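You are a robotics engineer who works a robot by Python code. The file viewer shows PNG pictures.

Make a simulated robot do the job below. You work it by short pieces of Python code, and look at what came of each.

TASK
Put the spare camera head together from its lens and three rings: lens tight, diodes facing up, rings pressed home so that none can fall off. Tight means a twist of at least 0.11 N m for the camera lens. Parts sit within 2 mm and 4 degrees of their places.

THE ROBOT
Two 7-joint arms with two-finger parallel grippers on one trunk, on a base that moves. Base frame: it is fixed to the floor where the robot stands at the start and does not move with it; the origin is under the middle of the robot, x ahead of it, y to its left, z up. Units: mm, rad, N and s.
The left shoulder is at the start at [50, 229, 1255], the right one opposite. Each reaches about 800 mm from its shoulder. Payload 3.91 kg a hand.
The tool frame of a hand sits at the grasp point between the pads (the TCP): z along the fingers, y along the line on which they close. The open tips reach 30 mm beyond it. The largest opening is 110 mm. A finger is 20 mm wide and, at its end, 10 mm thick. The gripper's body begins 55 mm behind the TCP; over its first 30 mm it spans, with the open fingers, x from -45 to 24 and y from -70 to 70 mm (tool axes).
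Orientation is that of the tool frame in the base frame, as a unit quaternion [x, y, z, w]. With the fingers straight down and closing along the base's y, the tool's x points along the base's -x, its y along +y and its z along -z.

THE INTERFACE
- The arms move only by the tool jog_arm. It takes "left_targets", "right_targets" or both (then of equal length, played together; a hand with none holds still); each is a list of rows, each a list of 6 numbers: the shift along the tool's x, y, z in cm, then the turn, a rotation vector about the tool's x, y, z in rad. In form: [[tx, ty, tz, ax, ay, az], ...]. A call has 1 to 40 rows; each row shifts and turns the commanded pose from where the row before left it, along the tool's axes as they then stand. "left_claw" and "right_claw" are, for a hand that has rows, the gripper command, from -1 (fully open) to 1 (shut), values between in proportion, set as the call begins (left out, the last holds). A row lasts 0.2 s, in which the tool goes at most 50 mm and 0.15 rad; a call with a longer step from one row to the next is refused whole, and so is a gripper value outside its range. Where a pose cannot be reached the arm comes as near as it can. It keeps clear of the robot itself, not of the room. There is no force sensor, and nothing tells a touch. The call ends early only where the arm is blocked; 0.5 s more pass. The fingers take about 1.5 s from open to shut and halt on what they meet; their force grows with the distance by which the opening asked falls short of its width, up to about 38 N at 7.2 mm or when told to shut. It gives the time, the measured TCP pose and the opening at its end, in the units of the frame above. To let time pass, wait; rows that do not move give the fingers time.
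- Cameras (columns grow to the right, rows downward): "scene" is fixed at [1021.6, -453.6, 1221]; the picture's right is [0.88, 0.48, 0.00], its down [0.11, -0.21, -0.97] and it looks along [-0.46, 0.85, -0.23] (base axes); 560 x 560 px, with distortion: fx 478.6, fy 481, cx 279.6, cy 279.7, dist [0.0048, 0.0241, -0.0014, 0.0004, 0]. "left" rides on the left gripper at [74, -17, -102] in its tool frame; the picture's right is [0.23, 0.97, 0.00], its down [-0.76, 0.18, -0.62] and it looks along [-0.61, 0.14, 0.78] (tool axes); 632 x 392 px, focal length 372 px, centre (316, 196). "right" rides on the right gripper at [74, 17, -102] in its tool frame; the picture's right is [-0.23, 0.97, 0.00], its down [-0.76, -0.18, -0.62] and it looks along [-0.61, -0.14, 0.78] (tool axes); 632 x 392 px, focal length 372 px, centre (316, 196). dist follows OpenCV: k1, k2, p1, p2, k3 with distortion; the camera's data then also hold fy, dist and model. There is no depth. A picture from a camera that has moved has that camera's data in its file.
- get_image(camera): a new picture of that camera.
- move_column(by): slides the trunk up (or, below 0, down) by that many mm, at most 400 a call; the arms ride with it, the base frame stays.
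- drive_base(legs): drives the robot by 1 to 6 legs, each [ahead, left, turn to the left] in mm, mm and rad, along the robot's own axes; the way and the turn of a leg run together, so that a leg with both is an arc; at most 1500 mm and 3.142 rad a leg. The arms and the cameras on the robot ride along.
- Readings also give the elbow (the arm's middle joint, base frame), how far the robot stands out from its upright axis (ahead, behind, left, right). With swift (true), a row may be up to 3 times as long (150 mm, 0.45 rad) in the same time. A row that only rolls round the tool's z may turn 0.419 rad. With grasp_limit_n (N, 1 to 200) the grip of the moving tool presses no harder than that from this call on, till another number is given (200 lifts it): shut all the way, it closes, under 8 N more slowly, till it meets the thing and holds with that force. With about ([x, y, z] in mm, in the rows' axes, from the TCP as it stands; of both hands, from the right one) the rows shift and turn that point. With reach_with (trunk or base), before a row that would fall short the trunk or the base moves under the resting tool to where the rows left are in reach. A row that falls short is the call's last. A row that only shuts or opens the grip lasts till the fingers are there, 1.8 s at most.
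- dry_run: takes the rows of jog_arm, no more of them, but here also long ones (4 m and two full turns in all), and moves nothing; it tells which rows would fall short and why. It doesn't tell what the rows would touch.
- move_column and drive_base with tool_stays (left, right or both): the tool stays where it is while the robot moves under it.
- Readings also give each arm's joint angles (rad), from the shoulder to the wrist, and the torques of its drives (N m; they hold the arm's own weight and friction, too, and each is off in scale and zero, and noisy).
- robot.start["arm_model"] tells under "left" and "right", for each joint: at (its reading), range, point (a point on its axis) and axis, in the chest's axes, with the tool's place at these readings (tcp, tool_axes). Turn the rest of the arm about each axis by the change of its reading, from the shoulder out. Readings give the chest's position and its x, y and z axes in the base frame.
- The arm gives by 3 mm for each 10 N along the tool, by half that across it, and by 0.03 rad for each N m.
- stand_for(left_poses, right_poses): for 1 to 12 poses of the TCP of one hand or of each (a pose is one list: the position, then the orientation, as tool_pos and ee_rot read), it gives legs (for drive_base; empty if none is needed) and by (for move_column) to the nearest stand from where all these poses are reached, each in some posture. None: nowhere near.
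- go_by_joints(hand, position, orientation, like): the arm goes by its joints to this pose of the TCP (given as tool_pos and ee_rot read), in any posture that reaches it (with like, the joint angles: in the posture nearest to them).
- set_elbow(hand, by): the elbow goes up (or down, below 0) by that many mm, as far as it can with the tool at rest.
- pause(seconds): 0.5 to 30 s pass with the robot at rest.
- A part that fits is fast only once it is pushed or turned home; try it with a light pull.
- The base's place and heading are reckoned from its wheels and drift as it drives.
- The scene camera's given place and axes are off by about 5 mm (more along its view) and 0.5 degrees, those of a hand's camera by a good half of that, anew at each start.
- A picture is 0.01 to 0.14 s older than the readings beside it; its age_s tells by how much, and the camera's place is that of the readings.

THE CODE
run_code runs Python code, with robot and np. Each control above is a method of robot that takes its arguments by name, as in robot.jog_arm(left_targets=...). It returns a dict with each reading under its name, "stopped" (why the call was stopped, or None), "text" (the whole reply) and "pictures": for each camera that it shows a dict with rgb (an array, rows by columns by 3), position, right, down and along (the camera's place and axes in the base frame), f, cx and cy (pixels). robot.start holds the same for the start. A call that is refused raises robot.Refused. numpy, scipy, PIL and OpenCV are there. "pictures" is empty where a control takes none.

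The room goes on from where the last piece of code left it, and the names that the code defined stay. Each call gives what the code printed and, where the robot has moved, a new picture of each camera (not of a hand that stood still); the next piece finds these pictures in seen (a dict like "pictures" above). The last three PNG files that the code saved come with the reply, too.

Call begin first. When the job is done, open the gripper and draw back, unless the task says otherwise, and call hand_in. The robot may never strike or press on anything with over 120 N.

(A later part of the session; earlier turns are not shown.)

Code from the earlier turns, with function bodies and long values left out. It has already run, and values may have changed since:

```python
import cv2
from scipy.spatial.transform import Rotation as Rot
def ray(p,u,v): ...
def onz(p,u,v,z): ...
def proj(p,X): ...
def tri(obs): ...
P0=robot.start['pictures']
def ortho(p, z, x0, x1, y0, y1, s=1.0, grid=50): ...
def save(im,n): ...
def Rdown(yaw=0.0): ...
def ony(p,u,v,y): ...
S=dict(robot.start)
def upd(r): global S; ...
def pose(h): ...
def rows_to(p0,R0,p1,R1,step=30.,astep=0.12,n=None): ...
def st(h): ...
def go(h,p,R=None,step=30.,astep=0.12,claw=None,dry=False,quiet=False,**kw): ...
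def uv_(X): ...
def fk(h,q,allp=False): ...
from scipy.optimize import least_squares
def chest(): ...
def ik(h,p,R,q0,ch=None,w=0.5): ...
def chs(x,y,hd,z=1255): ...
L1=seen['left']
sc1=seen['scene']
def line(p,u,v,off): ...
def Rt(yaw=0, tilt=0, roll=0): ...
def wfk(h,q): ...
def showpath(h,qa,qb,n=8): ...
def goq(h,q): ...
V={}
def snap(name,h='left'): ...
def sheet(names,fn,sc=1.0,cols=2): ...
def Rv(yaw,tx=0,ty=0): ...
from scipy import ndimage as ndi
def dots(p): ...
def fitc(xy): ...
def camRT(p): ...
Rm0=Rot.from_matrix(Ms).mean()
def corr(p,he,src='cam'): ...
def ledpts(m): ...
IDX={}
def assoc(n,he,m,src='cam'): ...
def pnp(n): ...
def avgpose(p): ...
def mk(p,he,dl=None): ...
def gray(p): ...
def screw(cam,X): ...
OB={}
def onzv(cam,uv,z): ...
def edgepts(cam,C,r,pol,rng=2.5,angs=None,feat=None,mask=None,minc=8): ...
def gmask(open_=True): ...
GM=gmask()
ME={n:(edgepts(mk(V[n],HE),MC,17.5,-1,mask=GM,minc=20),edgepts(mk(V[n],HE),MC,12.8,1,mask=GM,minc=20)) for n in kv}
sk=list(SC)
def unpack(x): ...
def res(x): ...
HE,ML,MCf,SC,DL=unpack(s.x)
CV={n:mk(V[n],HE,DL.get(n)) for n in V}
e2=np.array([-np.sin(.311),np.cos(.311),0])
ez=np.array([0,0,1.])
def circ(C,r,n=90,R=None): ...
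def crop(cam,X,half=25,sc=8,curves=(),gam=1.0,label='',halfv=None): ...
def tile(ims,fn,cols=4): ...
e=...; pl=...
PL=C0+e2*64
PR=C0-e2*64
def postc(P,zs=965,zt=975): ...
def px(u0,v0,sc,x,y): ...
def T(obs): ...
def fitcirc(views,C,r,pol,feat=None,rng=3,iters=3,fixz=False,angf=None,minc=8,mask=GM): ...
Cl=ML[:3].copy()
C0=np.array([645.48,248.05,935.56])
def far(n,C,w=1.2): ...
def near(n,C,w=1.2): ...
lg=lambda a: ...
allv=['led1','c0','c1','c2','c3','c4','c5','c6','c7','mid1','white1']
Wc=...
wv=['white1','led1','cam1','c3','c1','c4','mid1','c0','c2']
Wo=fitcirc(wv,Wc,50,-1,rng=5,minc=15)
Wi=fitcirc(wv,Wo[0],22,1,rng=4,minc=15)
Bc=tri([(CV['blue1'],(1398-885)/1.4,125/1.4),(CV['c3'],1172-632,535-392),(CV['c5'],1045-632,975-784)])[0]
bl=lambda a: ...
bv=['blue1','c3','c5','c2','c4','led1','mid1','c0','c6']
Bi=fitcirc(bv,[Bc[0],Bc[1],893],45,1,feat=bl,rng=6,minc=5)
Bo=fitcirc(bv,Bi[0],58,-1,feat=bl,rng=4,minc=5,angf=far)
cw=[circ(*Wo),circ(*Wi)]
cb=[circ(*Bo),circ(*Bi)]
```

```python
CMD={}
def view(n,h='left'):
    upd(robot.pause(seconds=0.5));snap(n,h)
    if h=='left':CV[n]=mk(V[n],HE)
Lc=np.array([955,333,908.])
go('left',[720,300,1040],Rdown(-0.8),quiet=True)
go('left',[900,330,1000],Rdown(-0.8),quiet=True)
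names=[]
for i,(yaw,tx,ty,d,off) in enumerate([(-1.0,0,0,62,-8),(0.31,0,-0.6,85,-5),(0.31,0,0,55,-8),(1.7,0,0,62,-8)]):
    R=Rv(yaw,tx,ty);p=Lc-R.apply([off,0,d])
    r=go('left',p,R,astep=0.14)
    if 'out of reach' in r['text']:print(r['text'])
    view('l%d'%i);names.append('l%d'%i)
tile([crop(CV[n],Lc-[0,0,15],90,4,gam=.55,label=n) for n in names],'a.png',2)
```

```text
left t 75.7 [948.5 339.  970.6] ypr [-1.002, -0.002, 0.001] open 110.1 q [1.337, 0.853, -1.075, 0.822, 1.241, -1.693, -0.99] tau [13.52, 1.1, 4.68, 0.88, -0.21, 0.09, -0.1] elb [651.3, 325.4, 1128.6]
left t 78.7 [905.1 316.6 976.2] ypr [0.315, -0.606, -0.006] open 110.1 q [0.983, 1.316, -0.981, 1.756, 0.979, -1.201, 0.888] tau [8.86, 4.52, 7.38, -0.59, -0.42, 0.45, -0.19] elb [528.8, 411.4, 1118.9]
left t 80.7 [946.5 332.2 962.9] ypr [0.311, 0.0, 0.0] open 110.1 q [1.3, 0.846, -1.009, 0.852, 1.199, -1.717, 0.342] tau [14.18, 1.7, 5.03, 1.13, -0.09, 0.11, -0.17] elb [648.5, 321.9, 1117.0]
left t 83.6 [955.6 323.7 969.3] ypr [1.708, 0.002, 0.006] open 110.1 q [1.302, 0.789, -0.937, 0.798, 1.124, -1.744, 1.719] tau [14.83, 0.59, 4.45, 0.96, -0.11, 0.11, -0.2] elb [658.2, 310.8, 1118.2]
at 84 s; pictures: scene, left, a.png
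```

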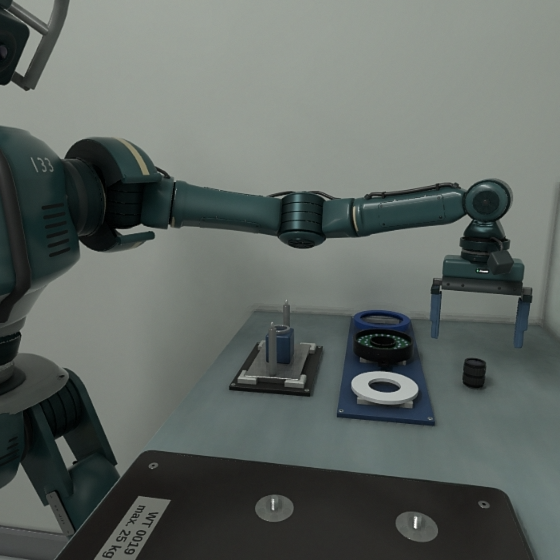

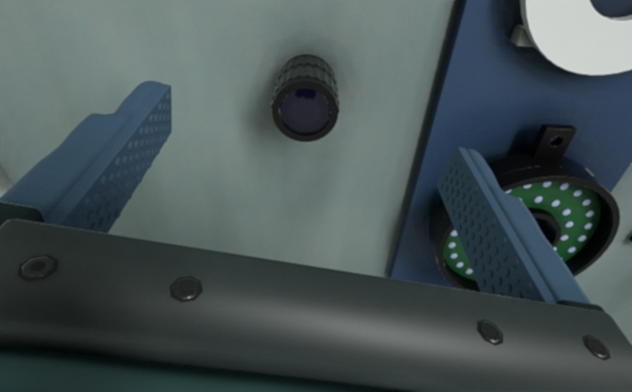

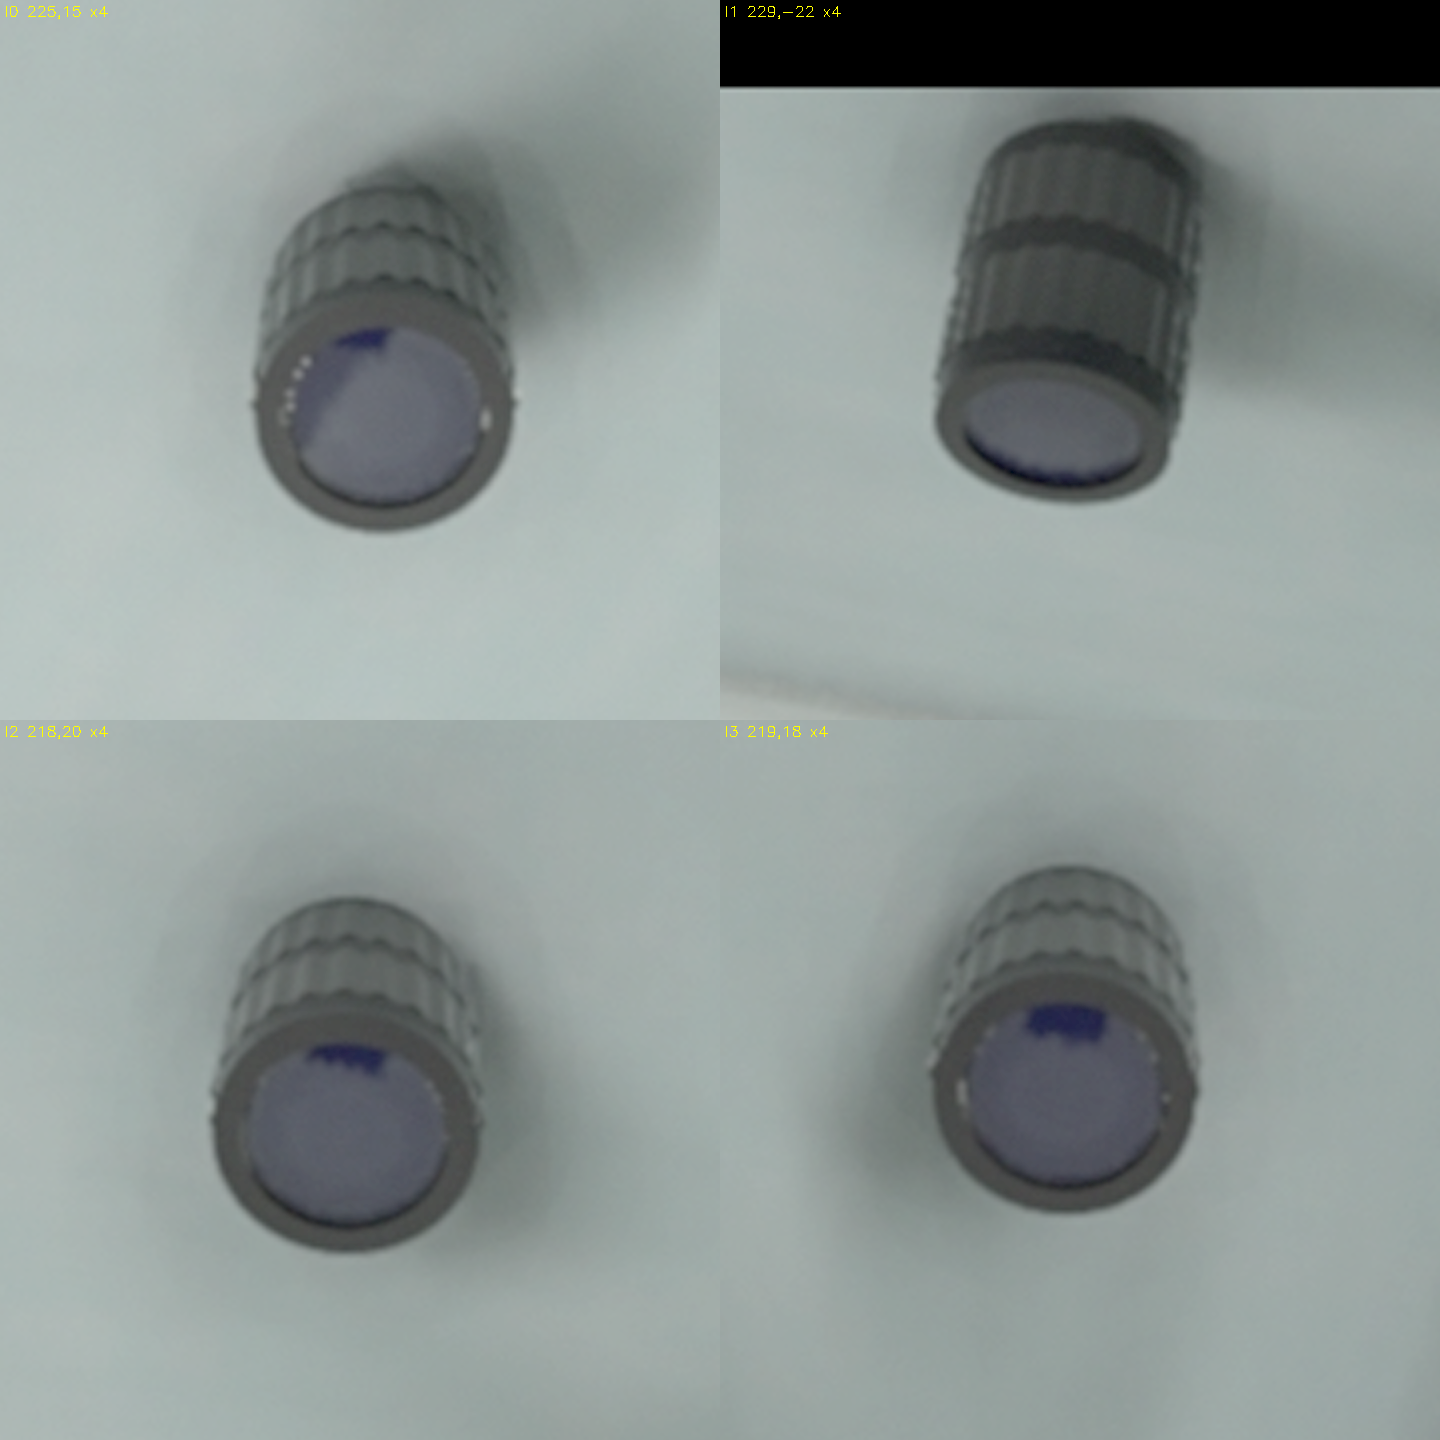

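```python
X,e=T([('l0',px(225,15,4,385,412)),('l1',px(229,-22,4,332,432)),('l2',px(218,20,4,347,410)),('l3',px(219,18,4,345,372))]);print(X,e)
Lt,Lr=fitcirc(['l0','l1','l2','l3','lens1'],X,15.5,1,angf=lambda n,C:far(n,C,1.4))
for n in['l0','l1','l2','l3']:fitcirc([n],Lt,Lr,1,angf=lambda n,C:far(n,C,1.4),fixz=True)
cv_=[circ(Lt,Lr,40),circ([Lt[0],Lt[1],869],Lr,40),circ([Lt[0],Lt[1],864],12.5,40)]
tile([crop(CV[n],Lt-[0,0,20],60,6,cv_,gam=.55,label=n) for n in ['l1','c4']]+[crop(seen['scene'],[474,373],30,12,gam=.55)],'a.png',3)
```

```text
[958.3  332.28 901.91] [[-2.1, 0.2], [0.9, -1.1], [-1.0, 0.7], [-1.8, 1.4]]
[958.97 332.47 903.16] 16.07 n 200 mad 0.21
[959.32 332.52 903.16] 16.02 n 40 mad 0.01
[959.15 332.26 903.16] 16.0 n 40 mad 0.05
[958.35 332.69 903.16] 16.03 n 40 mad 0.0
[957.67 331.7  903.16] 16.02 n 40 mad 0.01
at 84 s; pictures: none, as the robot has not moved
```

```python
tile([crop(CV[n],Lt-[0,0,20],60,5,cv_,gam=.55,label=n) for n in ['l1','c4']]+[crop(seen['scene'],[474,373],30,10,gam=.55)],'a.png',3)
go('right',[800,60,1010],Rt(1.0,1.2),dry=True)
```

```text
every row is in reach
at 84 s; pictures: scene, a.png
```

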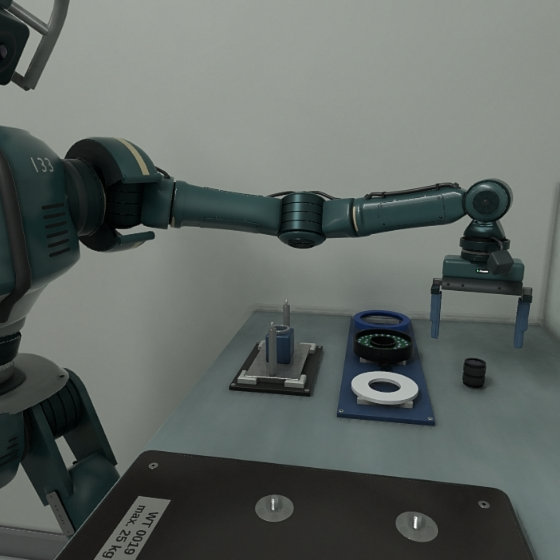

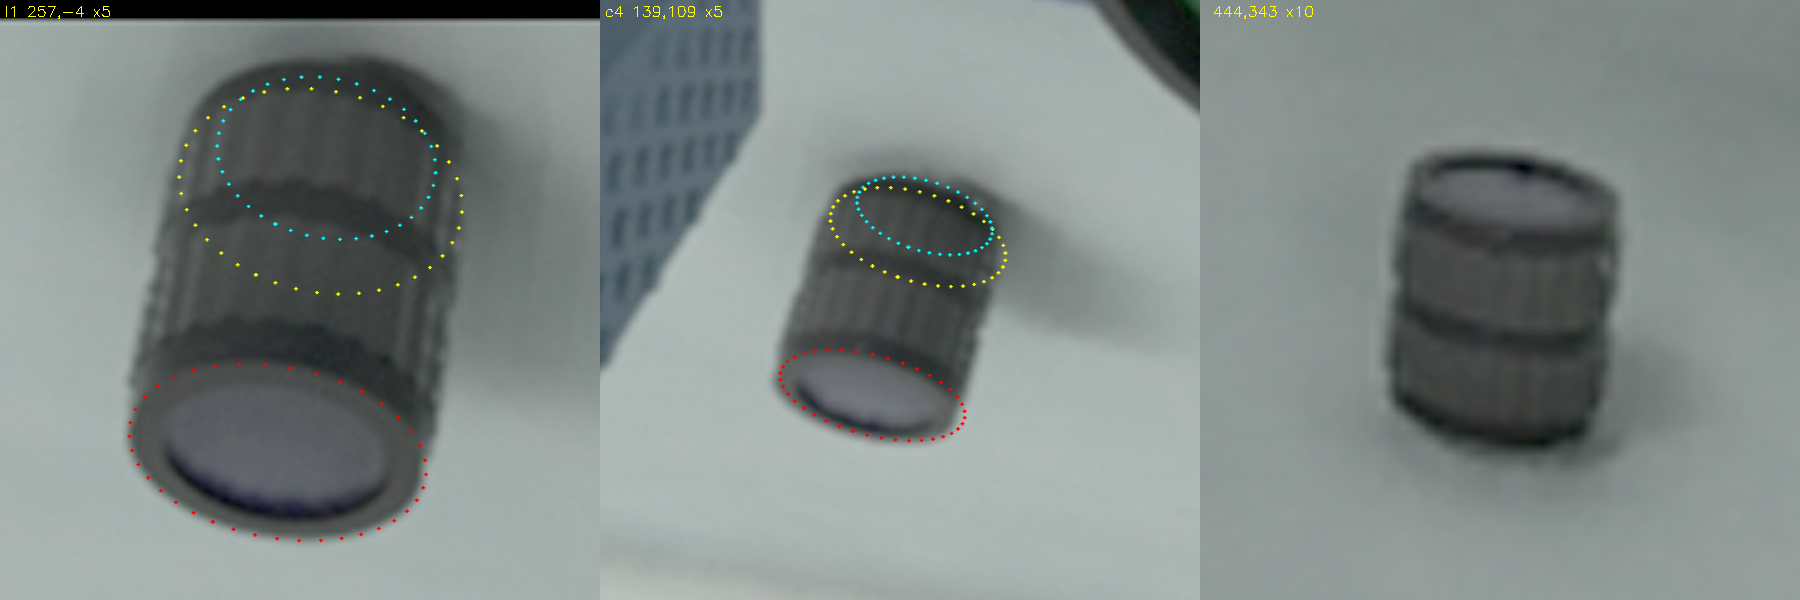

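```python
print(tri([(sc1,275,508),(L1,17,124)]))
print(tri([(sc1,153,465),(P0['right'],290.5,194)]))
pr=np.array([630,105,990.]);Rr=Rt(1.45,0.95)
go('right',pr,Rr,dry=True)
print(ik('right',pr,Rr,np.array(S['right_joint angles'])))
```

```text
(array([824.05, -98.53, 892.72]), [array([ 0.8, -0.2]), array([-0.6, -0.6])])
(array([ 669.86, -100.03,  892.15]), [array([ 3.1, -1.5]), array([-2.3, -1.2])])
every row is in reach
(array([ 1.32,  0.01, -1.61,  1.94, -2.27,  0.76, -2.58]), np.float64(0.0027208092986569453), array([ 668.08, -343.51, 1090.16]))
at 84 s; pictures: scene
```

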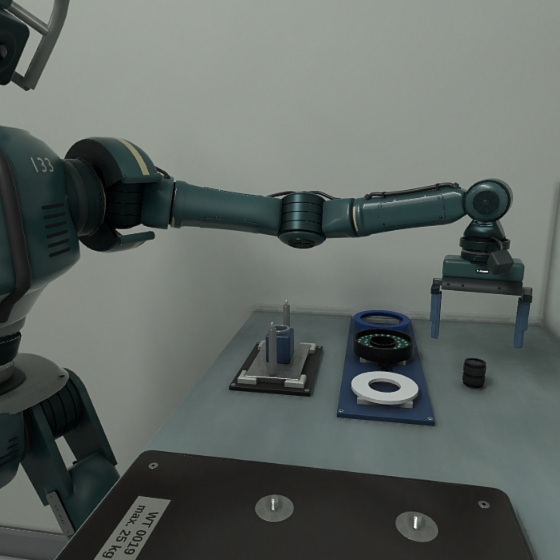

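```python
r=go('right',[640,40,1040],Rr)
r=go('right',pr,Rr);print(r['text'])
```

```text
right t 87.5 [ 642.6   40.1 1040.2] ypr [1.46, -0.945, -0.01] open 109.8 q [1.463, 0.218, -1.536, 2.105, -2.046, 0.756, -2.66] tau [12.28, 0.3, 5.49, 1.69, -0.1, -0.7, 0.23] elb [664.5, -411.0, 1133.2]
right t 88.5 [629.2 104.9 988.8] ypr [1.454, -0.952, 0.001] open 109.8 q [1.332, 0.007, -1.618, 1.937, -2.265, 0.747, -2.573] tau [12.16, -0.93, 5.63, 2.39, -0.18, -0.59, 0.13] elb [666.3, -341.0, 1092.0]
t: 88.5
left_tool_pos: [955.9, 323.7, 969.3]
left_ee_rot: [0.752, -0.659, -0.001, 0.001]
left_opening: 110.1
left_joint angles: [1.306, 0.787, -0.937, 0.794, 1.124, -1.745, 1.714]
left_joint torques: [14.55, 0.77, 4.53, 1.27, -0.03, 0.06, -0.18]
left_elbow: [661.8, 305.3, 1115.2]
right_tool_pos: [629.2, 104.9, 988.8]
right_ee_rot: [-0.591, 0.664, 0.305, 0.342]
right_opening: 109.8
right_joint angles: [1.332, 0.007, -1.618, 1.937, -2.265, 0.747, -2.573]
right_joint torques: [12.16, -0.93, 5.63, 2.39, -0.18, -0.59, 0.13]
right_elbow: [666.3, -341.0, 1092.0]
right joints allow a turn about the tool's z of: [2.793, -1.571]
trunk travel left (down, up): [-389.0, 114.0]
robot x, y, heading: [343.2, -99.7, -0.103]
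stands out: [640.0, 295.0, 530.0, 295.0]
chest position: [340.5, -97.7, 1165.1]
chest axes: [[0.9946, -0.1036, 0.0], [0.1036, 0.9946, 0.0001], [0.0, -0.0001, 1.0]]
at 88 s; pictures: scene, right
```

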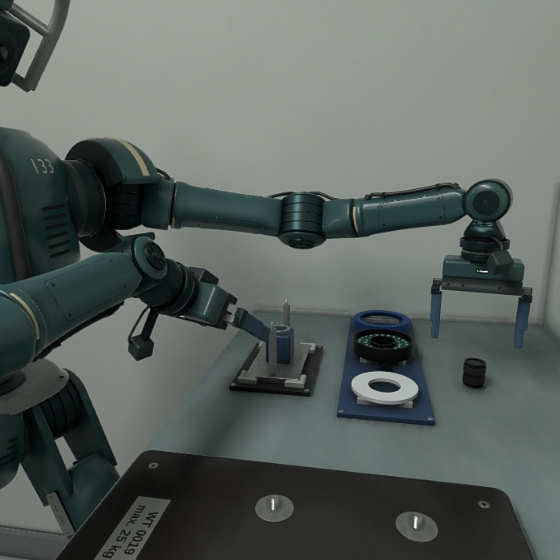

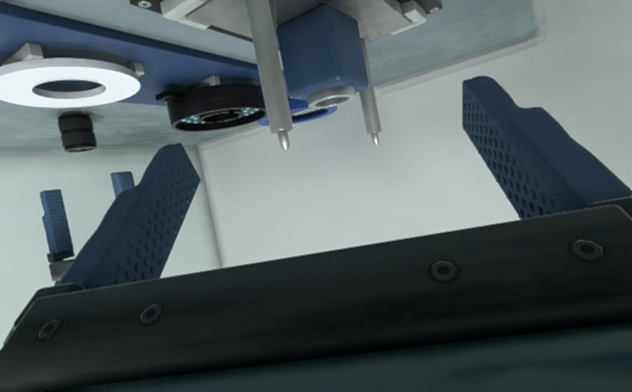

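```python
Rct=(Rm0*Rot.from_rotvec(HE[3:6])).as_matrix();tct=np.array([74,-17,-102.])+Rm0.apply(HE[:3])
F=np.diag([-1.,1,-1])  # 'hand frame' H: z up when fingers are down; x = -tool x, y = tool y
def camH(p):
    R=F@Rct;return dict(position=F@tct,right=R[:,0],down=R[:,1],along=R[:,2],f=p['f'],cx=p['cx'],cy=p['cy'],rgb=p['rgb'])
def toolpose(cam):
    R=np.stack([cam['right'],cam['down'],cam['along']],1)@Rct.T;return cam['position']-R@tct,Rot.from_matrix(R)
def ypr(R):return np.round((R*Rdown().inv()).as_euler('ZYX'),4)
def claw(w):return float(np.clip(1-2*w/110.,-1,1))
def nudge(dv=(0,0,0),rv=(0,0,0),h='left',n=None,step=10,**kw):
    p0,R0=pose(h);rows=rows_to(p0,R0,p0+np.array(dv,float),Rot.from_rotvec(rv)*R0,step=step,n=n)
    return upd(robot.jog_arm(**{h+'_targets':rows},**kw))
def grip(c,lim=None,h='left'):
    kw={} if lim is None else dict(grasp_limit_n=lim)
    r=upd(robot.jog_arm(**{h+'_targets':[[0]*6],h+'_claw':c},**kw));r=upd(robot.pause(seconds=0.6));return S[h+'_opening']
def fitfree(cam,C,r,pol,angs,feat=None,rng=3,minc=8,fixz=False,mask=None,verbose=True):
    C=np.array(C,float)
    for it in range(3):
        E=edgepts(cam,C,r,pol,rng if it==0 else 1.5,angs=angs,feat=feat,minc=minc,mask=mask)
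        f=lambda x:np.linalg.norm(onzv(cam,E,C[2] if fixz else x[2])[:,:2]-x[:2],axis=1)-r
        s=least_squares(f,C,loss='cauchy',f_scale=.2);C=np.r_[s.x[:2],C[2] if fixz else s.x[2]]
    if verbose:print('  fit',C,'n',len(E),'mad',np.median(abs(s.fun)).round(3))
    return C
def lensH(n,guess,fixz=False,w=1.35):
    return fitfree(camH(V[n]),guess,16.03,1,np.linspace(-w,w,50)-0.23,fixz=fixz)
def w2H(n,X):
    p,R=toolpose(CV[n]);return F@R.inv().apply(np.array(X)-p)
def H2w(n,X):
    p,R=toolpose(CV[n]);return p+R.apply(F@np.array(X))
YL=0.9
go('left',[Lt[0],Lt[1],950],Rdown(YL),claw=claw(56));view('g0')
p,R=toolpose(CV['g0']);print(p,ypr(R),w2H('g0',Lt))
h=lensH('g0',w2H('g0',Lt));print(H2w('g0',h))
```

```text
left t 90.2 [960.1 333.  949.8] ypr [0.9, 0.002, 0.001] open 56.1 q [1.299, 0.773, -0.97, 0.721, 1.134, -1.686, 0.867] tau [15.1, 0.6, 3.89, 0.94, -0.14, 0.01, -0.11] elb [661.1, 304.7, 1115.0]
[960.27 332.48 949.85] [0.9 0.  0. ] [ -0.78   0.89 -46.7 ]
  fit [ -1.21   0.91 -47.4 ] n 50 mad 0.003
[958.68 332.15 902.46]
at 91 s; pictures: scene, left
```

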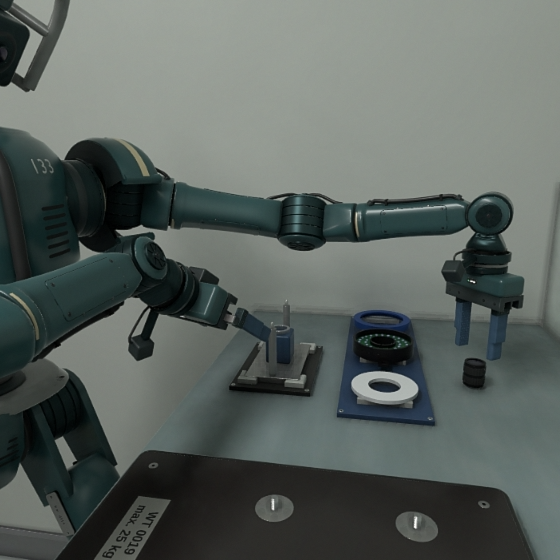

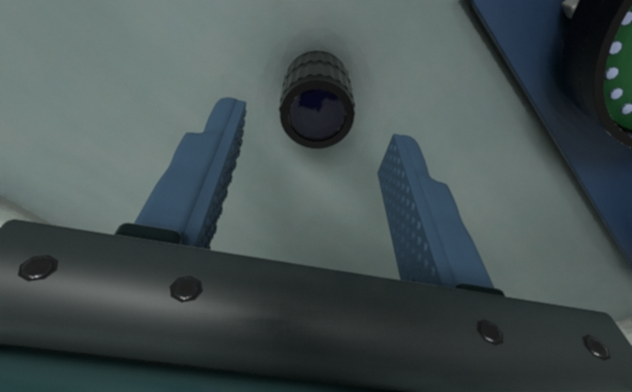

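```python
cH=camH(V['g0'])
def tipc(w,zt=-30):
    return [np.array([[x,s*w/2,z] for x,z in [(-10,-0),(-10,-10),(-10,-20),(-10,zt),(-5,zt),(0,zt),(5,zt),(10,zt),(10,-20),(10,-10),(10,0)]]) for s in(1,-1)]
tile([crop(cH,[0,s*28,-20],45,8,tipc(56.1),gam=.7) for s in(-1,1)],'a.png',2)
dv=H2w('g0',h)-p;print(dv)
nudge([dv[0],dv[1],-41]);view('g1')
h=lensH('g1',w2H('g1',Lt));st('left')
```

```text
[ -1.59  -0.33 -47.39]
  fit [-1.73  0.25 -4.74] n 50 mad 0.001
left t 92.6 [958.7 332.5 906.9] ypr [0.902, 0.0, 0.004] open 56.1 q [1.246, 0.763, -1.021, 0.686, 1.176, -1.588, 0.862] tau [14.8, 1.97, 4.16, 1.11, -0.07, 0.01, -0.14] elb [661.0, 305.4, 1101.0]
at 93 s; pictures: scene, left, a.png
```

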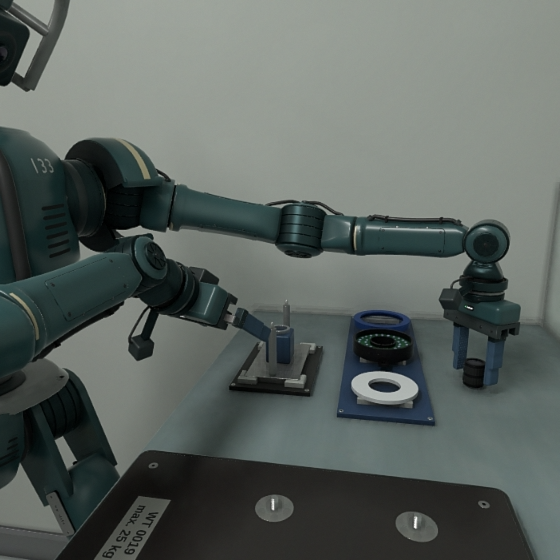

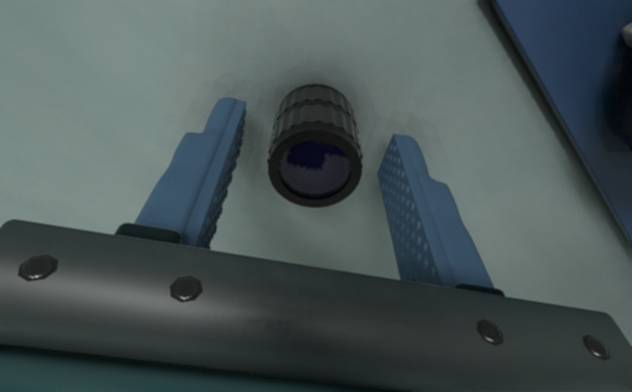

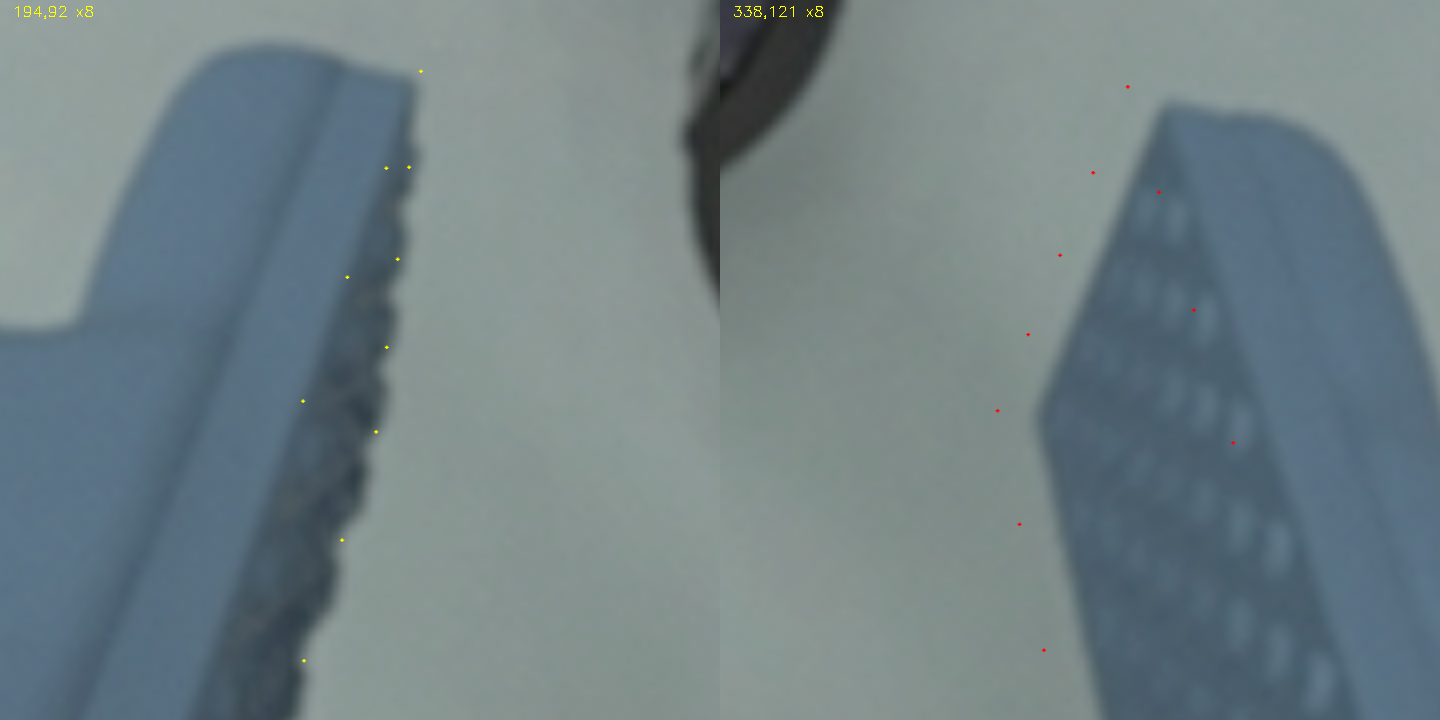

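```python
cH2=camH(V['lens1'])
tile([crop(cH2,[0,s*55,-20],45,8,tipc(110.1),gam=.7) for s in(-1,1)],'a.png',2)
```

```text
at 93 s; pictures: a.png
```

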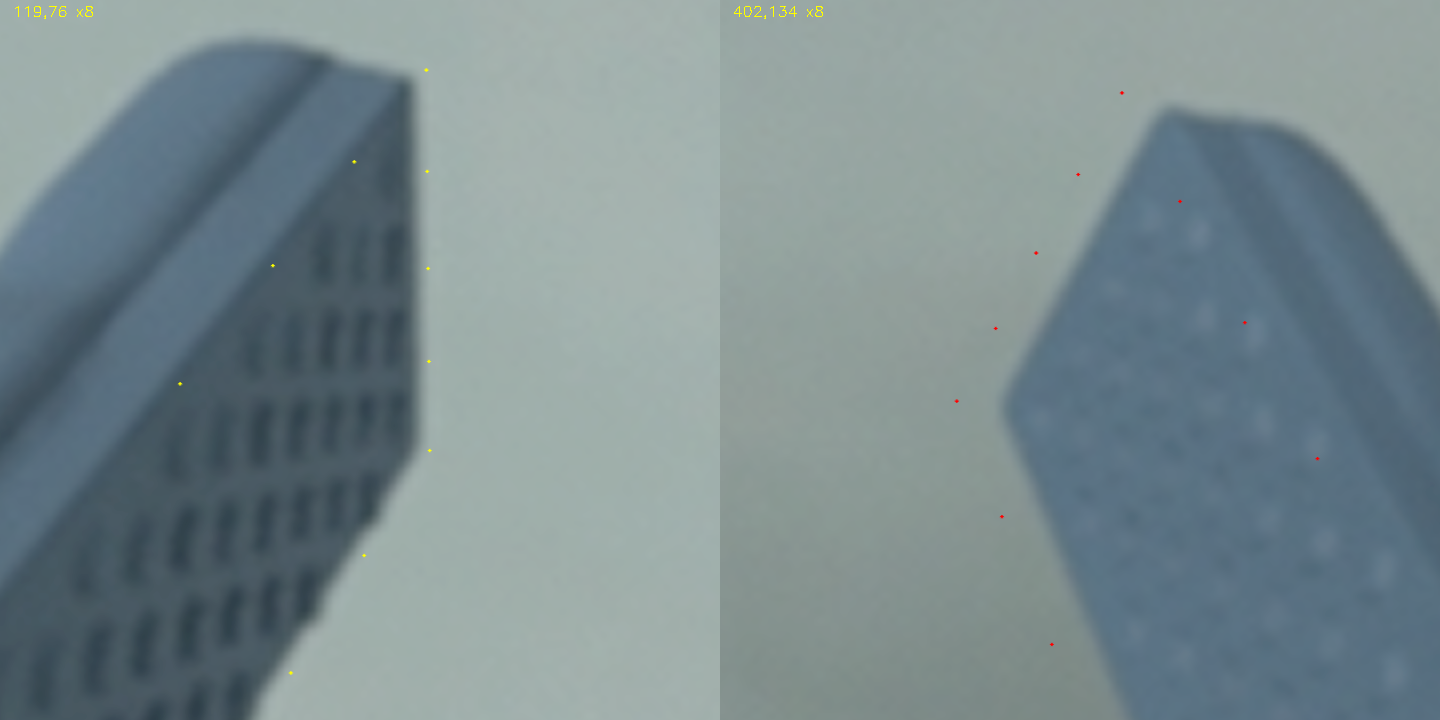

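```python
ob=[(56.1,-1,-1,px(194,92,8,417,82)),(56.1,1,-1,px(338,121,8,447,98)),(56.1,1,1,px(338,121,8,316,418)),
(110.1,-1,-1,px(119,76,8,413,76)),(110.1,-1,1,px(119,76,8,418,452)),(110.1,1,-1,px(402,134,8,445,102)),(110.1,1,1,px(402,134,8,281,406))]
f=lambda x:np.concatenate([proj(cH,[x[0]+sx*x[4],x[1]+sy*(w/2+x[3]),x[2]])[0]-uv for w,sy,sx,uv in ob])
s=least_squares(f,[0,0,-30,0,10]);print(s.x,s.fun)
```

```text
[ -0.93   0.78 -28.06   0.69   9.7 ] [ 0.06 -0.67 -0.1   0.37 -0.08  0.02  0.17 -0.28  0.07 -0.48  0.02  0.73 -0.17  0.44]
at 93 s; pictures: none, as the robot has not moved
```

```python
LE={n:edgepts(CV[n],Lt if n not in('g0','g1') else H2w(n,lensH(n,w2H(n,Lt))),16.05,1,2,angs=far(n,Lt,1.35)) for n in['l0','l1','l2','l3','lens1','g0','g1']}
OB['k5'].pop('fNR',None)
vn=[n for n in V if n in IDX or OB.get(n) or n in ME or n in LE];NV=len(vn)
def camHe(he,p):
    R=F@(Rm0*Rot.from_rotvec(he[3:6])).as_matrix();t=F@(np.array([74,-17,-102.])+Rm0.apply(he[:3]))
    return dict(position=t,right=R[:,0],down=R[:,1],along=R[:,2],f=p['f'],cx=p['cx'],cy=p['cy'])
def res2(x):
    he,ml,mc,sc,dl=unpack(x);M=ledpts(ml);out=[he[:3]/3,he[3:]/.006];ex=x[36+6*NV:]
    for n in vn:
        c=mk(V[n],he,dl[n]);k_=2.5 if n[0]=='s' else 1;out+=[dl[n][:3]/.45/k_,dl[n][3:]/.0012/k_]
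        if n in IDX:out.append((proj(c,M[IDX[n][0]])-IDX[n][1]).ravel()/.5)
        for k,w in OB.get(n,{}).items():out.append((proj(c,sc[k])[0]-w)/.4)
        if n in ME:
            for E,r in zip(ME[n],mc[3:]):out.append((np.linalg.norm(onzv(c,E,mc[2])[:,:2]-mc[:2],axis=1)-r)/.5)
        if n in LE:out.append((np.linalg.norm(onzv(c,LE[n],ex[2])[:,:2]-ex[:2],axis=1)-ex[3])/.3)
    c=camHe(he,V['g0'])
    out+=[(proj(c,[sx*ex[6],sy*(w/2+ex[5]),ex[4]])[0]-uv)/.4 for w,sy,sx,uv in ob];out.append([(ex[4]+29.5)/1.0])
    return np.concatenate(out)
x0=np.r_[HE,ML,MCf,870,np.concatenate([SC[k][:2] for k in sk]),0,np.concatenate([DL.get(n,np.zeros(6)) for n in vn]),Lt,16.03,-28.5,.7,9.7]
s=least_squares(res2,x0,x_scale='jac',max_nfev=12)
HEn,MLn,MCn,SCn,DLn=unpack(s.x);ex=s.x[36+6*NV:]
print('HE',HEn.round(4).tolist(),'\nML',MLn.round(3).tolist(),'\nmount',MCn,'\n',SCn,np.sqrt((s.fun**2).mean()),'\nex',ex,s.fun[-15:]*.4)
for n in vn:print(n,DLn[n][:3],DLn[n][3:]*1000)
```

```text
fit [ -1.21   0.91 -47.4 ] n 50 mad 0.003
  fit [-1.73  0.25 -4.74] n 50 mad 0.001
HE [0.2161, 0.2161, 2.141, -0.0006, -0.0023, -0.0021] 
ML [795.933, 369.419, 894.04, 42.852, 31.038, 0.048, -0.083] 
mount [645.81 247.91 936.56  17.66  12.36] 
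 {'fFL': array([674.94, 355.44, 869.32]), 'fNL': array([559.51, 318.45, 869.32]), 'fFR': array([731.87, 177.18, 869.32]), 'fNR': array([  18114.78, -593101.39,     869.32]), 'tNR': array([803.54, 141.87, 869.09]), 'tNL': array([669.9 , 559.65, 869.09]), 'tFL': array([788.45, 597.7 , 869.09]), 'tFR': array([922.16, 179.34, 869.09])} 0.2867574225659444 
ex [959.03 331.76 903.39  15.97 -28.75   0.84   9.72] [-0.27 -0.57 -0.13  0.2  -0.03 -0.05  0.    0.02 -0.09 -0.1  -0.26  0.36 -0.31  0.18  0.3 ]
lens1 [-0.08 -0.2  -0.1 ] [-0.33  0.19 -0.1 ]
blue1 [-0.26  0.11  0.56] [-0.26 -0.06 -0.52]
led1 [ 0.49 -0.12  0.47] [ 0.17 -0.92 -0.4 ]
white1 [-0.04 -0.09 -0.36] [-0.85  0.07 -0.16]
mid1 [ 0.09  0.54 -0.04] [ 0.59 -0.41  0.97]
cam1 [0.34 0.51 0.24] [ 1.03 -0.5   0.73]
c0 [ 0.7  -0.21  0.48] [-0.47 -1.28  0.46]
c1 [ 0.35  0.42 -0.16] [ 0.59 -0.52  0.69]
c2 [ 0.17  0.11 -0.47] [-0.27 -0.17  0.19]
c3 [ 0.17  0.   -0.31] [-0.01 -0.27  0.37]
c4 [-0.41 -0.51 -0.1 ] [-0.43  0.29 -0.15]
c5 [-0.25  0.03  0.33] [0.55 0.15 0.63]
c6 [-0.14 -0.54  0.18] [-0.5   0.38  0.05]
c7 [-0.47 -0.08 -0.24] [-0.13  0.3  -0.07]
c7b [-0.4  -0.62 -0.06] [-0.68  0.02 -0.22]
s0 [ 0.13 -0.37 -0.73] [-0.87 -1.33  0.66]
s1 [ 0.37 -0.05 -0.95] [-0.51 -0.52  0.45]
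s2 [0.39 0.13 0.14] [ 0.61 -0.71 -0.18]
s3 [-0.16  0.68 -0.96] [ 0.4  -0.79 -0.35]
s4 [0.31 0.55 0.06] [ 0.75  0.34 -1.06]
s5 [0.07 0.11 0.01] [ 0.43 -0.67  0.59]
s6 [-0.21  0.02 -0.4 ] [ 0.11 -0.2   0.03]
s7 [ 0.06 -0.26 -0.16] [-0.64  0.61 -0.23]
k0 [-0.17 -0.3  -0.2 ] [-0.51 -0.06 -0.23]
k1 [ 0.4  -0.07  0.05] [-0.24 -0.51  0.05]
k2 [-0.42  0.18  0.02] [0.24 0.48 0.18]
k3 [-0.59 -0.31  0.2 ] [ 0.09  1.09 -0.25]
k4 [ 0.27  0.42 -0.13] [ 0.59 -0.2   0.41]
k5 [0.02 0.38 0.03] [ 0.56 -0.06  0.27]
l0 [ 0.13 -0.11  0.09] [-0.17 -0.2   0.01]
l1 [-0.09  0.11 -0.1 ] [0.08 0.2  0.17]
l2 [ 0.18 -0.24  0.03] [-0.28 -0.23 -0.18]
l3 [ 0.48 -0.11 -0.16] [-0.22 -0.62 -0.25]
g0 [-0.22  0.13  0.11] [0.17 0.23 0.13]
g1 [-0.4   0.42  0.12] [0.41 0.29 0.28]
at 93 s; pictures: none, as the robot has not moved
```

```python
HE,ML,MCf,SC,DL=HEn,MLn,MCn,SCn,DLn;SC.pop('fNR');sk=list(SC)
Rct=(Rm0*Rot.from_rotvec(HE[3:6])).as_matrix();tct=np.array([74,-17,-102.])+Rm0.apply(HE[:3])
CV={n:mk(V[n],HE,DL.get(n)) for n in V}
Lt=ex[:3].copy();C0=MCf[:3].copy();Cl=ML[:3].copy()
PLs=T([('k0',px(258,185,8,208,135)),('k1',px(335,175,8,208,128)),('k2',px(367,135,8,207,118)),('k3',px(368,115,8,198,182)),('k4',px(353,85,8,217,98)),('k5',px(297,42,8,217,104)),('cam1',px(388,96,8,203,135))])[0]
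PRs=T([('cam1',px(126,37,8,222,128)),('k4',px(158,194,8,222,123)),('k5',px(251,235,8,208,124))])[0]
print(PLs,PRs,np.linalg.norm(PLs-PRs),(PLs+PRs)/2,np.arctan2(PRs[0]-PLs[0],PLs[1]-PRs[1]))
Lo=fitcirc(allv,Cl+[0,0,8],55,1,feat=lg,angf=far,minc=3)
Li=fitcirc(allv,Cl+[0,0,8],50.8,1,feat=lg,angf=far,minc=3,rng=2)
Wo=fitcirc(wv,Wo[0],50.6,-1,minc=15);Wi=fitcirc(wv,Wo[0],24.4,1,minc=15)
Bi=fitcirc(bv,Bi[0],45,1,feat=bl,minc=5,angf=near);Bo=fitcirc(bv,Bi[0],59,-1,feat=bl,minc=5,angf=far)
def lensH(n,guess,fixz=False,w=1.35):
    return fitfree(camH(V[n]),guess,15.97,1,np.linspace(-w,w,50)-0.23,fixz=fixz)
h=lensH('g1',w2H('g1',Lt))
```

```text
[625.77 310.62 957.98] [665.79 185.02 958.28] 131.82563422209336 [645.78 247.82 958.13] 0.3084780652232847
[795.87 369.59 902.24] 54.89 n 398 mad 0.19
[795.86 369.52 902.62] 50.68 n 429 mad 0.1
[843.38 221.75 883.73] 50.65 n 329 mad 0.11
[843.34 221.73 883.71] 24.32 n 435 mad 0.2
[748.86 517.37 891.53] 45.88 n 244 mad 0.11
[748.76 517.76 890.94] 59.71 n 152 mad 0.21
  fit [-1.33 -0.66 -4.54] n 50 mad 0.001
at 93 s; pictures: none, as the robot has not moved
```

```python
def Hvec(v,h='left'):return pose(h)[1].apply(F@np.array(v,float))
for i in range(3):
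    nudge(Hvec([h[0],h[1],0]));view('g2');h=lensH('g2',[0,0,h[2]])
    if np.hypot(*h[:2])<.45:break
print(ypr(toolpose(CV['g2'])[1]))
print('opening',grip(1,15));view('g3');h=lensH('g3',h)
nudge([0,0,30]);view('g4');h=lensH('g4',h);st('left')
```

```text
fit [-0.2  -0.23 -4.39] n 50 mad 0.002
[0.9 0.  0. ]
opening 33.5
  fit [-0.04  0.01 -4.6 ] n 50 mad 0.001
  fit [ 0.16  0.04 -4.86] n 50 mad 0.003
left t 97.8 [959.1 331.1 939.9] ypr [0.904, 0.001, 0.003] open 33.5 q [1.29, 0.778, -1.011, 0.726, 1.168, -1.656, 0.883] tau [14.73, 0.83, 4.53, 0.95, -0.05, 0.05, -0.15] elb [662.7, 306.2, 1111.0]
at 98 s; pictures: scene, left
```

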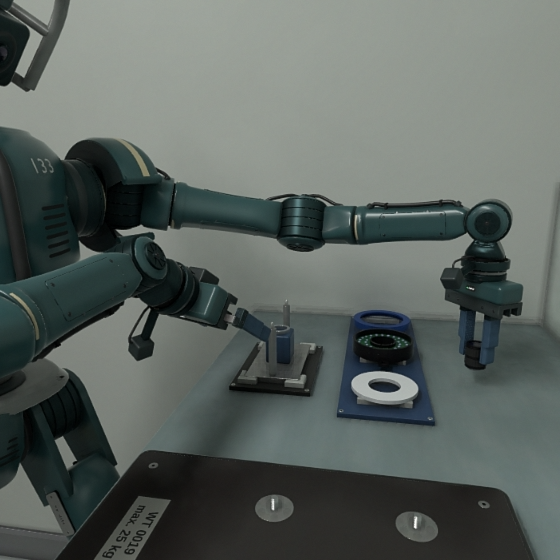

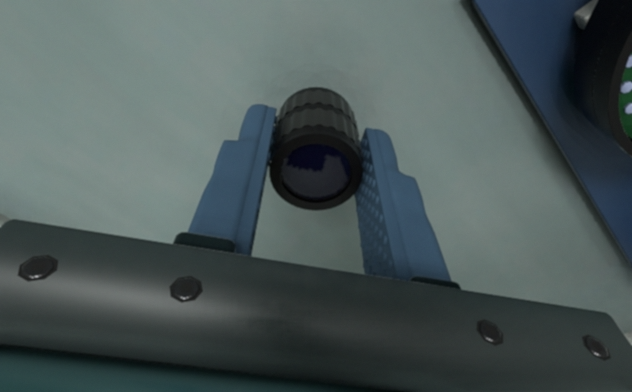

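```python
LH=h.copy()
go('left',[900,320,1045],Rdown(1.2),quiet=True)
go('left',[C0[0],C0[1],1045],Rdown(1.9),quiet=True)
r=go('left',[C0[0],C0[1],1005],Rdown(1.9),step=15);print([l for l in r['text'].split('\n') if 'allow' in l or 'reach' in l])
view('m0');snap('r0','right');h=lensH('m0',LH)
def up(im):return np.ascontiguousarray(im[::-1,::-1])
save(up(crop(V['r0'],[330,120],90,8,gam=.7,halfv=70)),'a.png')
```

```text
left t 102.5 [ 645.5  250.  1004.6] ypr [1.897, 0.001, 0.002] open 33.5 q [0.993, 1.796, -0.946, 2.377, 1.698, -1.524, 2.616] tau [3.6, 4.36, 5.55, -2.15, 0.02, 0.09, -0.18] elb [409.2, 432.4, 1208.5]
["left joints allow a turn about the tool's z of: [5.585, -0.349]"]
  fit [ 0.14 -0.05 -4.88] n 50 mad 0.008
at 103 s; pictures: scene, left, a.png
```

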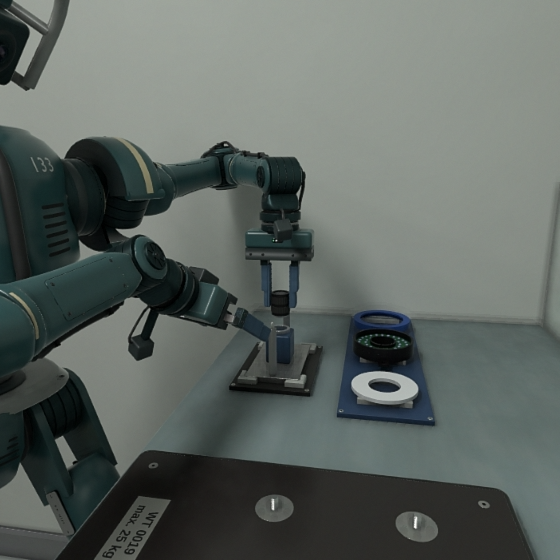

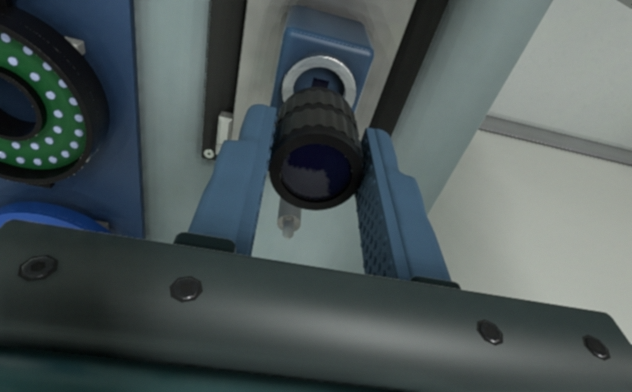

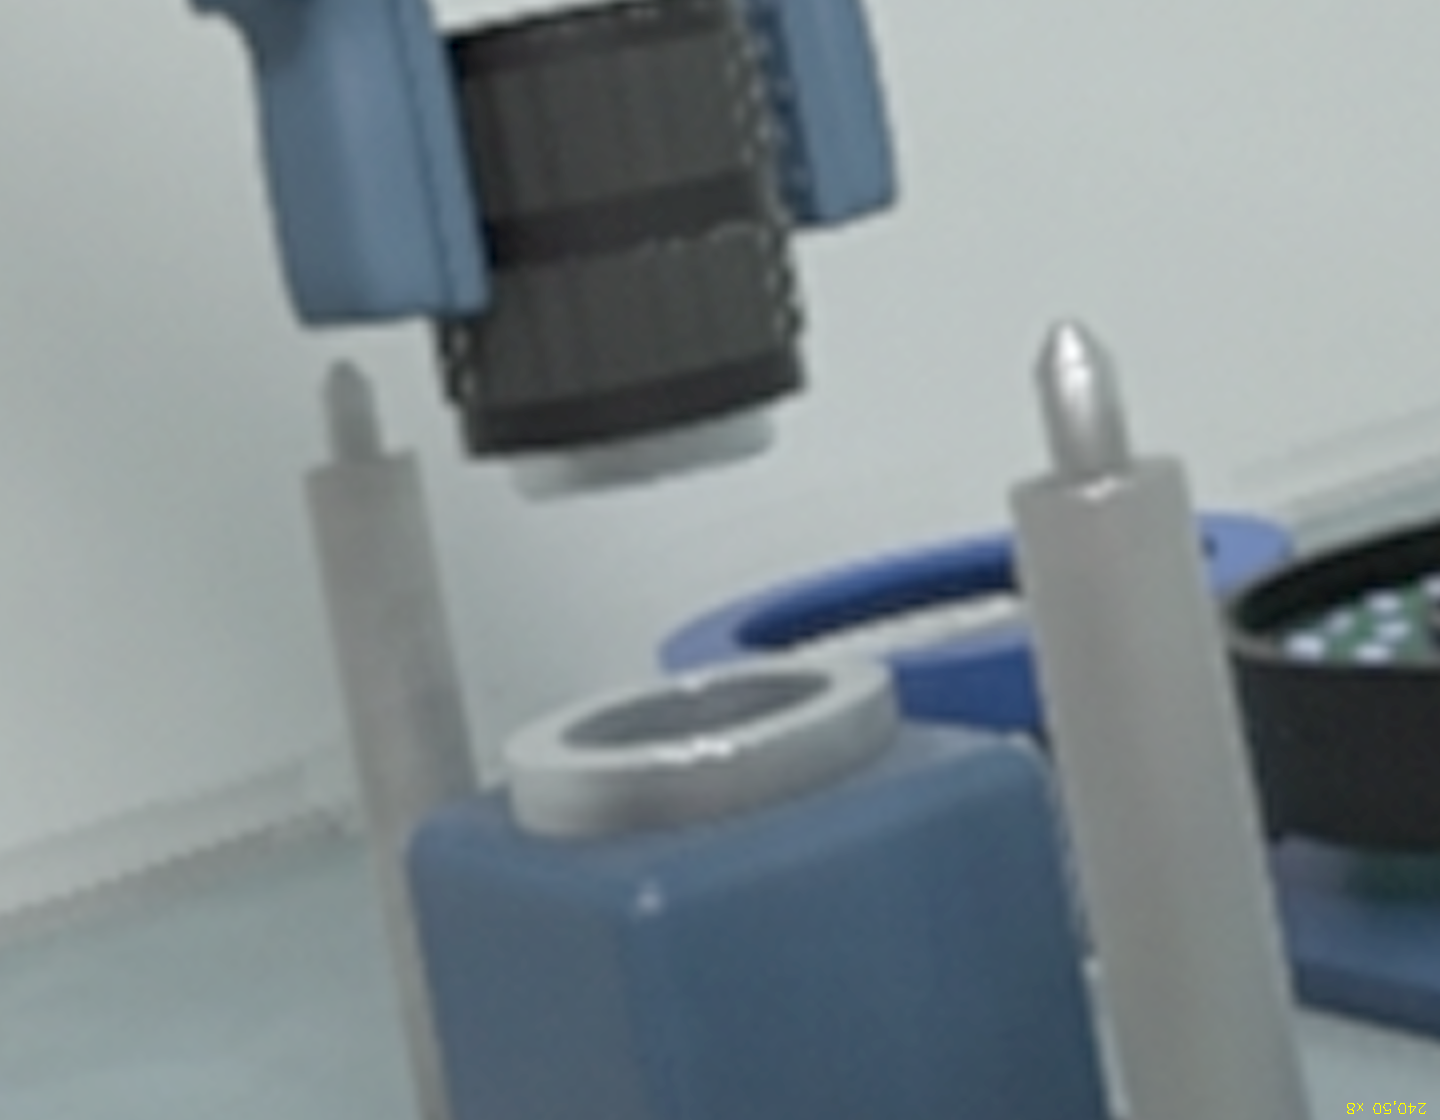

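```python
def polymask(cam,pts,dil=3):
    m=np.zeros(cam['rgb'].shape[:2],np.uint8);cv2.fillConvexPoly(m,cv2.convexHull(proj(cam,pts).round().astype(np.int32)),1)
    return ndi.binary_dilation(m>0,iterations=dil)
def handmask(n,extra=()):
    c=camH(V[n]);w=V[n].get('w',S['left_opening'])/2;m=gmask(False)
    for s_ in(1,-1):
        m|=polymask(c,np.array([[x,s_*y,z] for x in(-10,10) for y,z in[(w,-29),(w+11,-29),(w+13,-8),(w,50)]]))
        m|=polymask(c,np.array([[x,s_*y,z] for x in(-10,10) for y,z in[(w,-9),(w+18,-9),(w+22,50),(w,50)]]))
    for e in extra:m|=polymask(c,e)
    return m
LEDTRAY=True
def localize(n,mask=None,mount=True,circles=(),verbose=True,wm=.25):
    dl=np.zeros(6)
    for it in range(2):
        c=mk(V[n],HE,dl);O=[];EE=[]
        for k,X in SC.items():
            w=screw(c,X)
            if w is not None and (mask is None or not mask[int(w[1]),int(w[0])]):O.append((X,w,.4))
        if LEDTRAY:
            d=dots(V[n])
            if len(d):
                M=ledpts(ML);dd=np.linalg.norm(d[:,None]-proj(c,M)[None],axis=2)
                O+=[(M[j],w,1.0) for w,j,e in zip(d,dd.argmin(1),dd.min(1)) if e<(5 if it==0 else 2.5)]
        cs=list(circles)+([(C0,MCf[3],-1,None,None,20),(C0,MCf[4],1,None,None,20)] if mount else [])
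        for C,r,pol,feat,angf,minc in cs:
            E=edgepts(c,C,r,pol,2.3 if it==0 else 1.2,mask=mask,minc=minc,feat=feat,angs=None if angf is None else angf(c,C))
            if len(E):EE.append((C,r,E))
        def f(x):
            c=mk(V[n],HE,x);o=[x[:3]/.5,x[3:]/.001]
            o+=[(proj(c,X)[0]-w)/sg for X,w,sg in O]
            o+=[(np.linalg.norm(onzv(c,E,C[2])[:,:2]-C[:2],axis=1)-r)/wm for C,r,E in EE]
            return np.concatenate(o)
        s=least_squares(f,dl,x_scale=[1,1,1,.003,.003,.003],loss='soft_l1');dl=s.x
    CV[n]=mk(V[n],HE,dl);p,R=toolpose(CV[n])
    if verbose:print('  loc',n,p,ypr(R).tolist(),'pts',len(O),'edges',[len(e[2]) for e in EE],'dl',dl[:3],'rms',np.sqrt((s.fun**2).mean()).round(2))
    return p,R
def lenshull(h):return np.r_[circ(h,17.5,24),circ(h-[0,0,40],17.5,24),circ(h-[0,0,44],13,24)]
p,R=localize('m0',handmask('m0',[lenshull(LH)]));print('lens bottom',H2w('m0',LH-[0,0,44])-C0)
# right camera: PnP on post shoulders, pin tips and mount
def upx(u0,v0,sc,W,H,x,y):return px(u0,v0,sc,W-1-x,H-1-y)
ro=[(PLs,upx(240,50,8,1440,1120,360,464)),(PRs,upx(240,50,8,1440,1120,1096,474)),(C0,upx(240,50,8,1440,1120,698,710))]
def rcam(p,x):
    R,t=camRT(p);R=Rot.from_rotvec(x[3:]).as_matrix()@R;return dict(position=t+x[:3],right=R[:,0],down=R[:,1],along=R[:,2],f=p['f'],cx=p['cx'],cy=p['cy'],rgb=p['rgb'])
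s=least_squares(lambda x:np.r_[x[:3]/2,x[3:]/.004,np.concatenate([(proj(rcam(V['r0'],x),X)[0]-w)/.3 for X,w in ro])],np.zeros(6),x_scale=[1,1,1,.003,.003,.003]);print(s.x,s.fun)
RC=rcam(V['r0'],s.x)
def side(rgb,cam=None,C=None,hw=45,z0=925,z1=990,sc=12,gam=.7,curves=(),grid=True):
    cam=cam or RC;C=C0 if C is None else C
    d=C-cam['position'];d[2]=0;d/=np.linalg.norm(d);a=np.array([d[1],-d[0],0])
    xs=np.arange(-hw,hw,1/sc);zs=np.arange(z1,z0,-1/sc);X,Z=np.meshgrid(xs,zs)
    P=np.array([C[0],C[1],0])+X.reshape(-1,1)*a+Z.reshape(-1,1)*ez;w=proj(cam,P).astype(np.float32)
    im=cv2.remap(rgb,w[:,0].reshape(X.shape),w[:,1].reshape(X.shape),cv2.INTER_CUBIC);im=(255*(im/255.)**gam).astype(np.uint8)
    cols=[(255,0,0),(255,255,0),(0,255,255),(255,0,255),(0,255,0),(255,128,0)]
    for i,cv in enumerate(curves):
        r_=cv-cam['position'];Q=cam['position']+r_*(((C-cam['position'])@d)/(r_@d))[:,None]
        for q in Q:cv2.circle(im,(int(round((((q-C)@a)+hw)*sc)),int(round((z1-q[2])*sc))),1,cols[i%6],-1)
    if grid:
        for z in np.arange(np.ceil(z0/5)*5,z1,5):
            r=int((z1-z)*sc);cv2.line(im,(0,r),(10,r),(255,255,0));cv2.putText(im,str(int(z)),(12,r+4),0,.4,(255,255,0))
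        cv2.line(im,(int(hw*sc),0),(int(hw*sc),12),(255,255,0))
    return im
b=H2w('m0',LH)
save(side(V['r0']['rgb'],z1=1010,curves=[circ(C0,17.66,40),circ(b,16,40),circ(b-[0,0,40],16,40),circ(b-[0,0,44],12.5,40)]),'a.png')
```

```text
loc m0 [ 645.89  250.45 1005.96] [1.8962, 0.0009, 0.0019] pts 20 edges [37, 26] dl [ 0.43 -0.65  0.12] rms 0.43
lens bottom [-0.08  2.61 20.54]
[ 0.65  2.66  1.23  0.    0.   -0.  ] [ 0.33  1.33  0.62  1.18  0.22 -0.96 -0.62 -0.03  0.1  -0.59  0.4   0.82]
at 103 s; pictures: a.png
```

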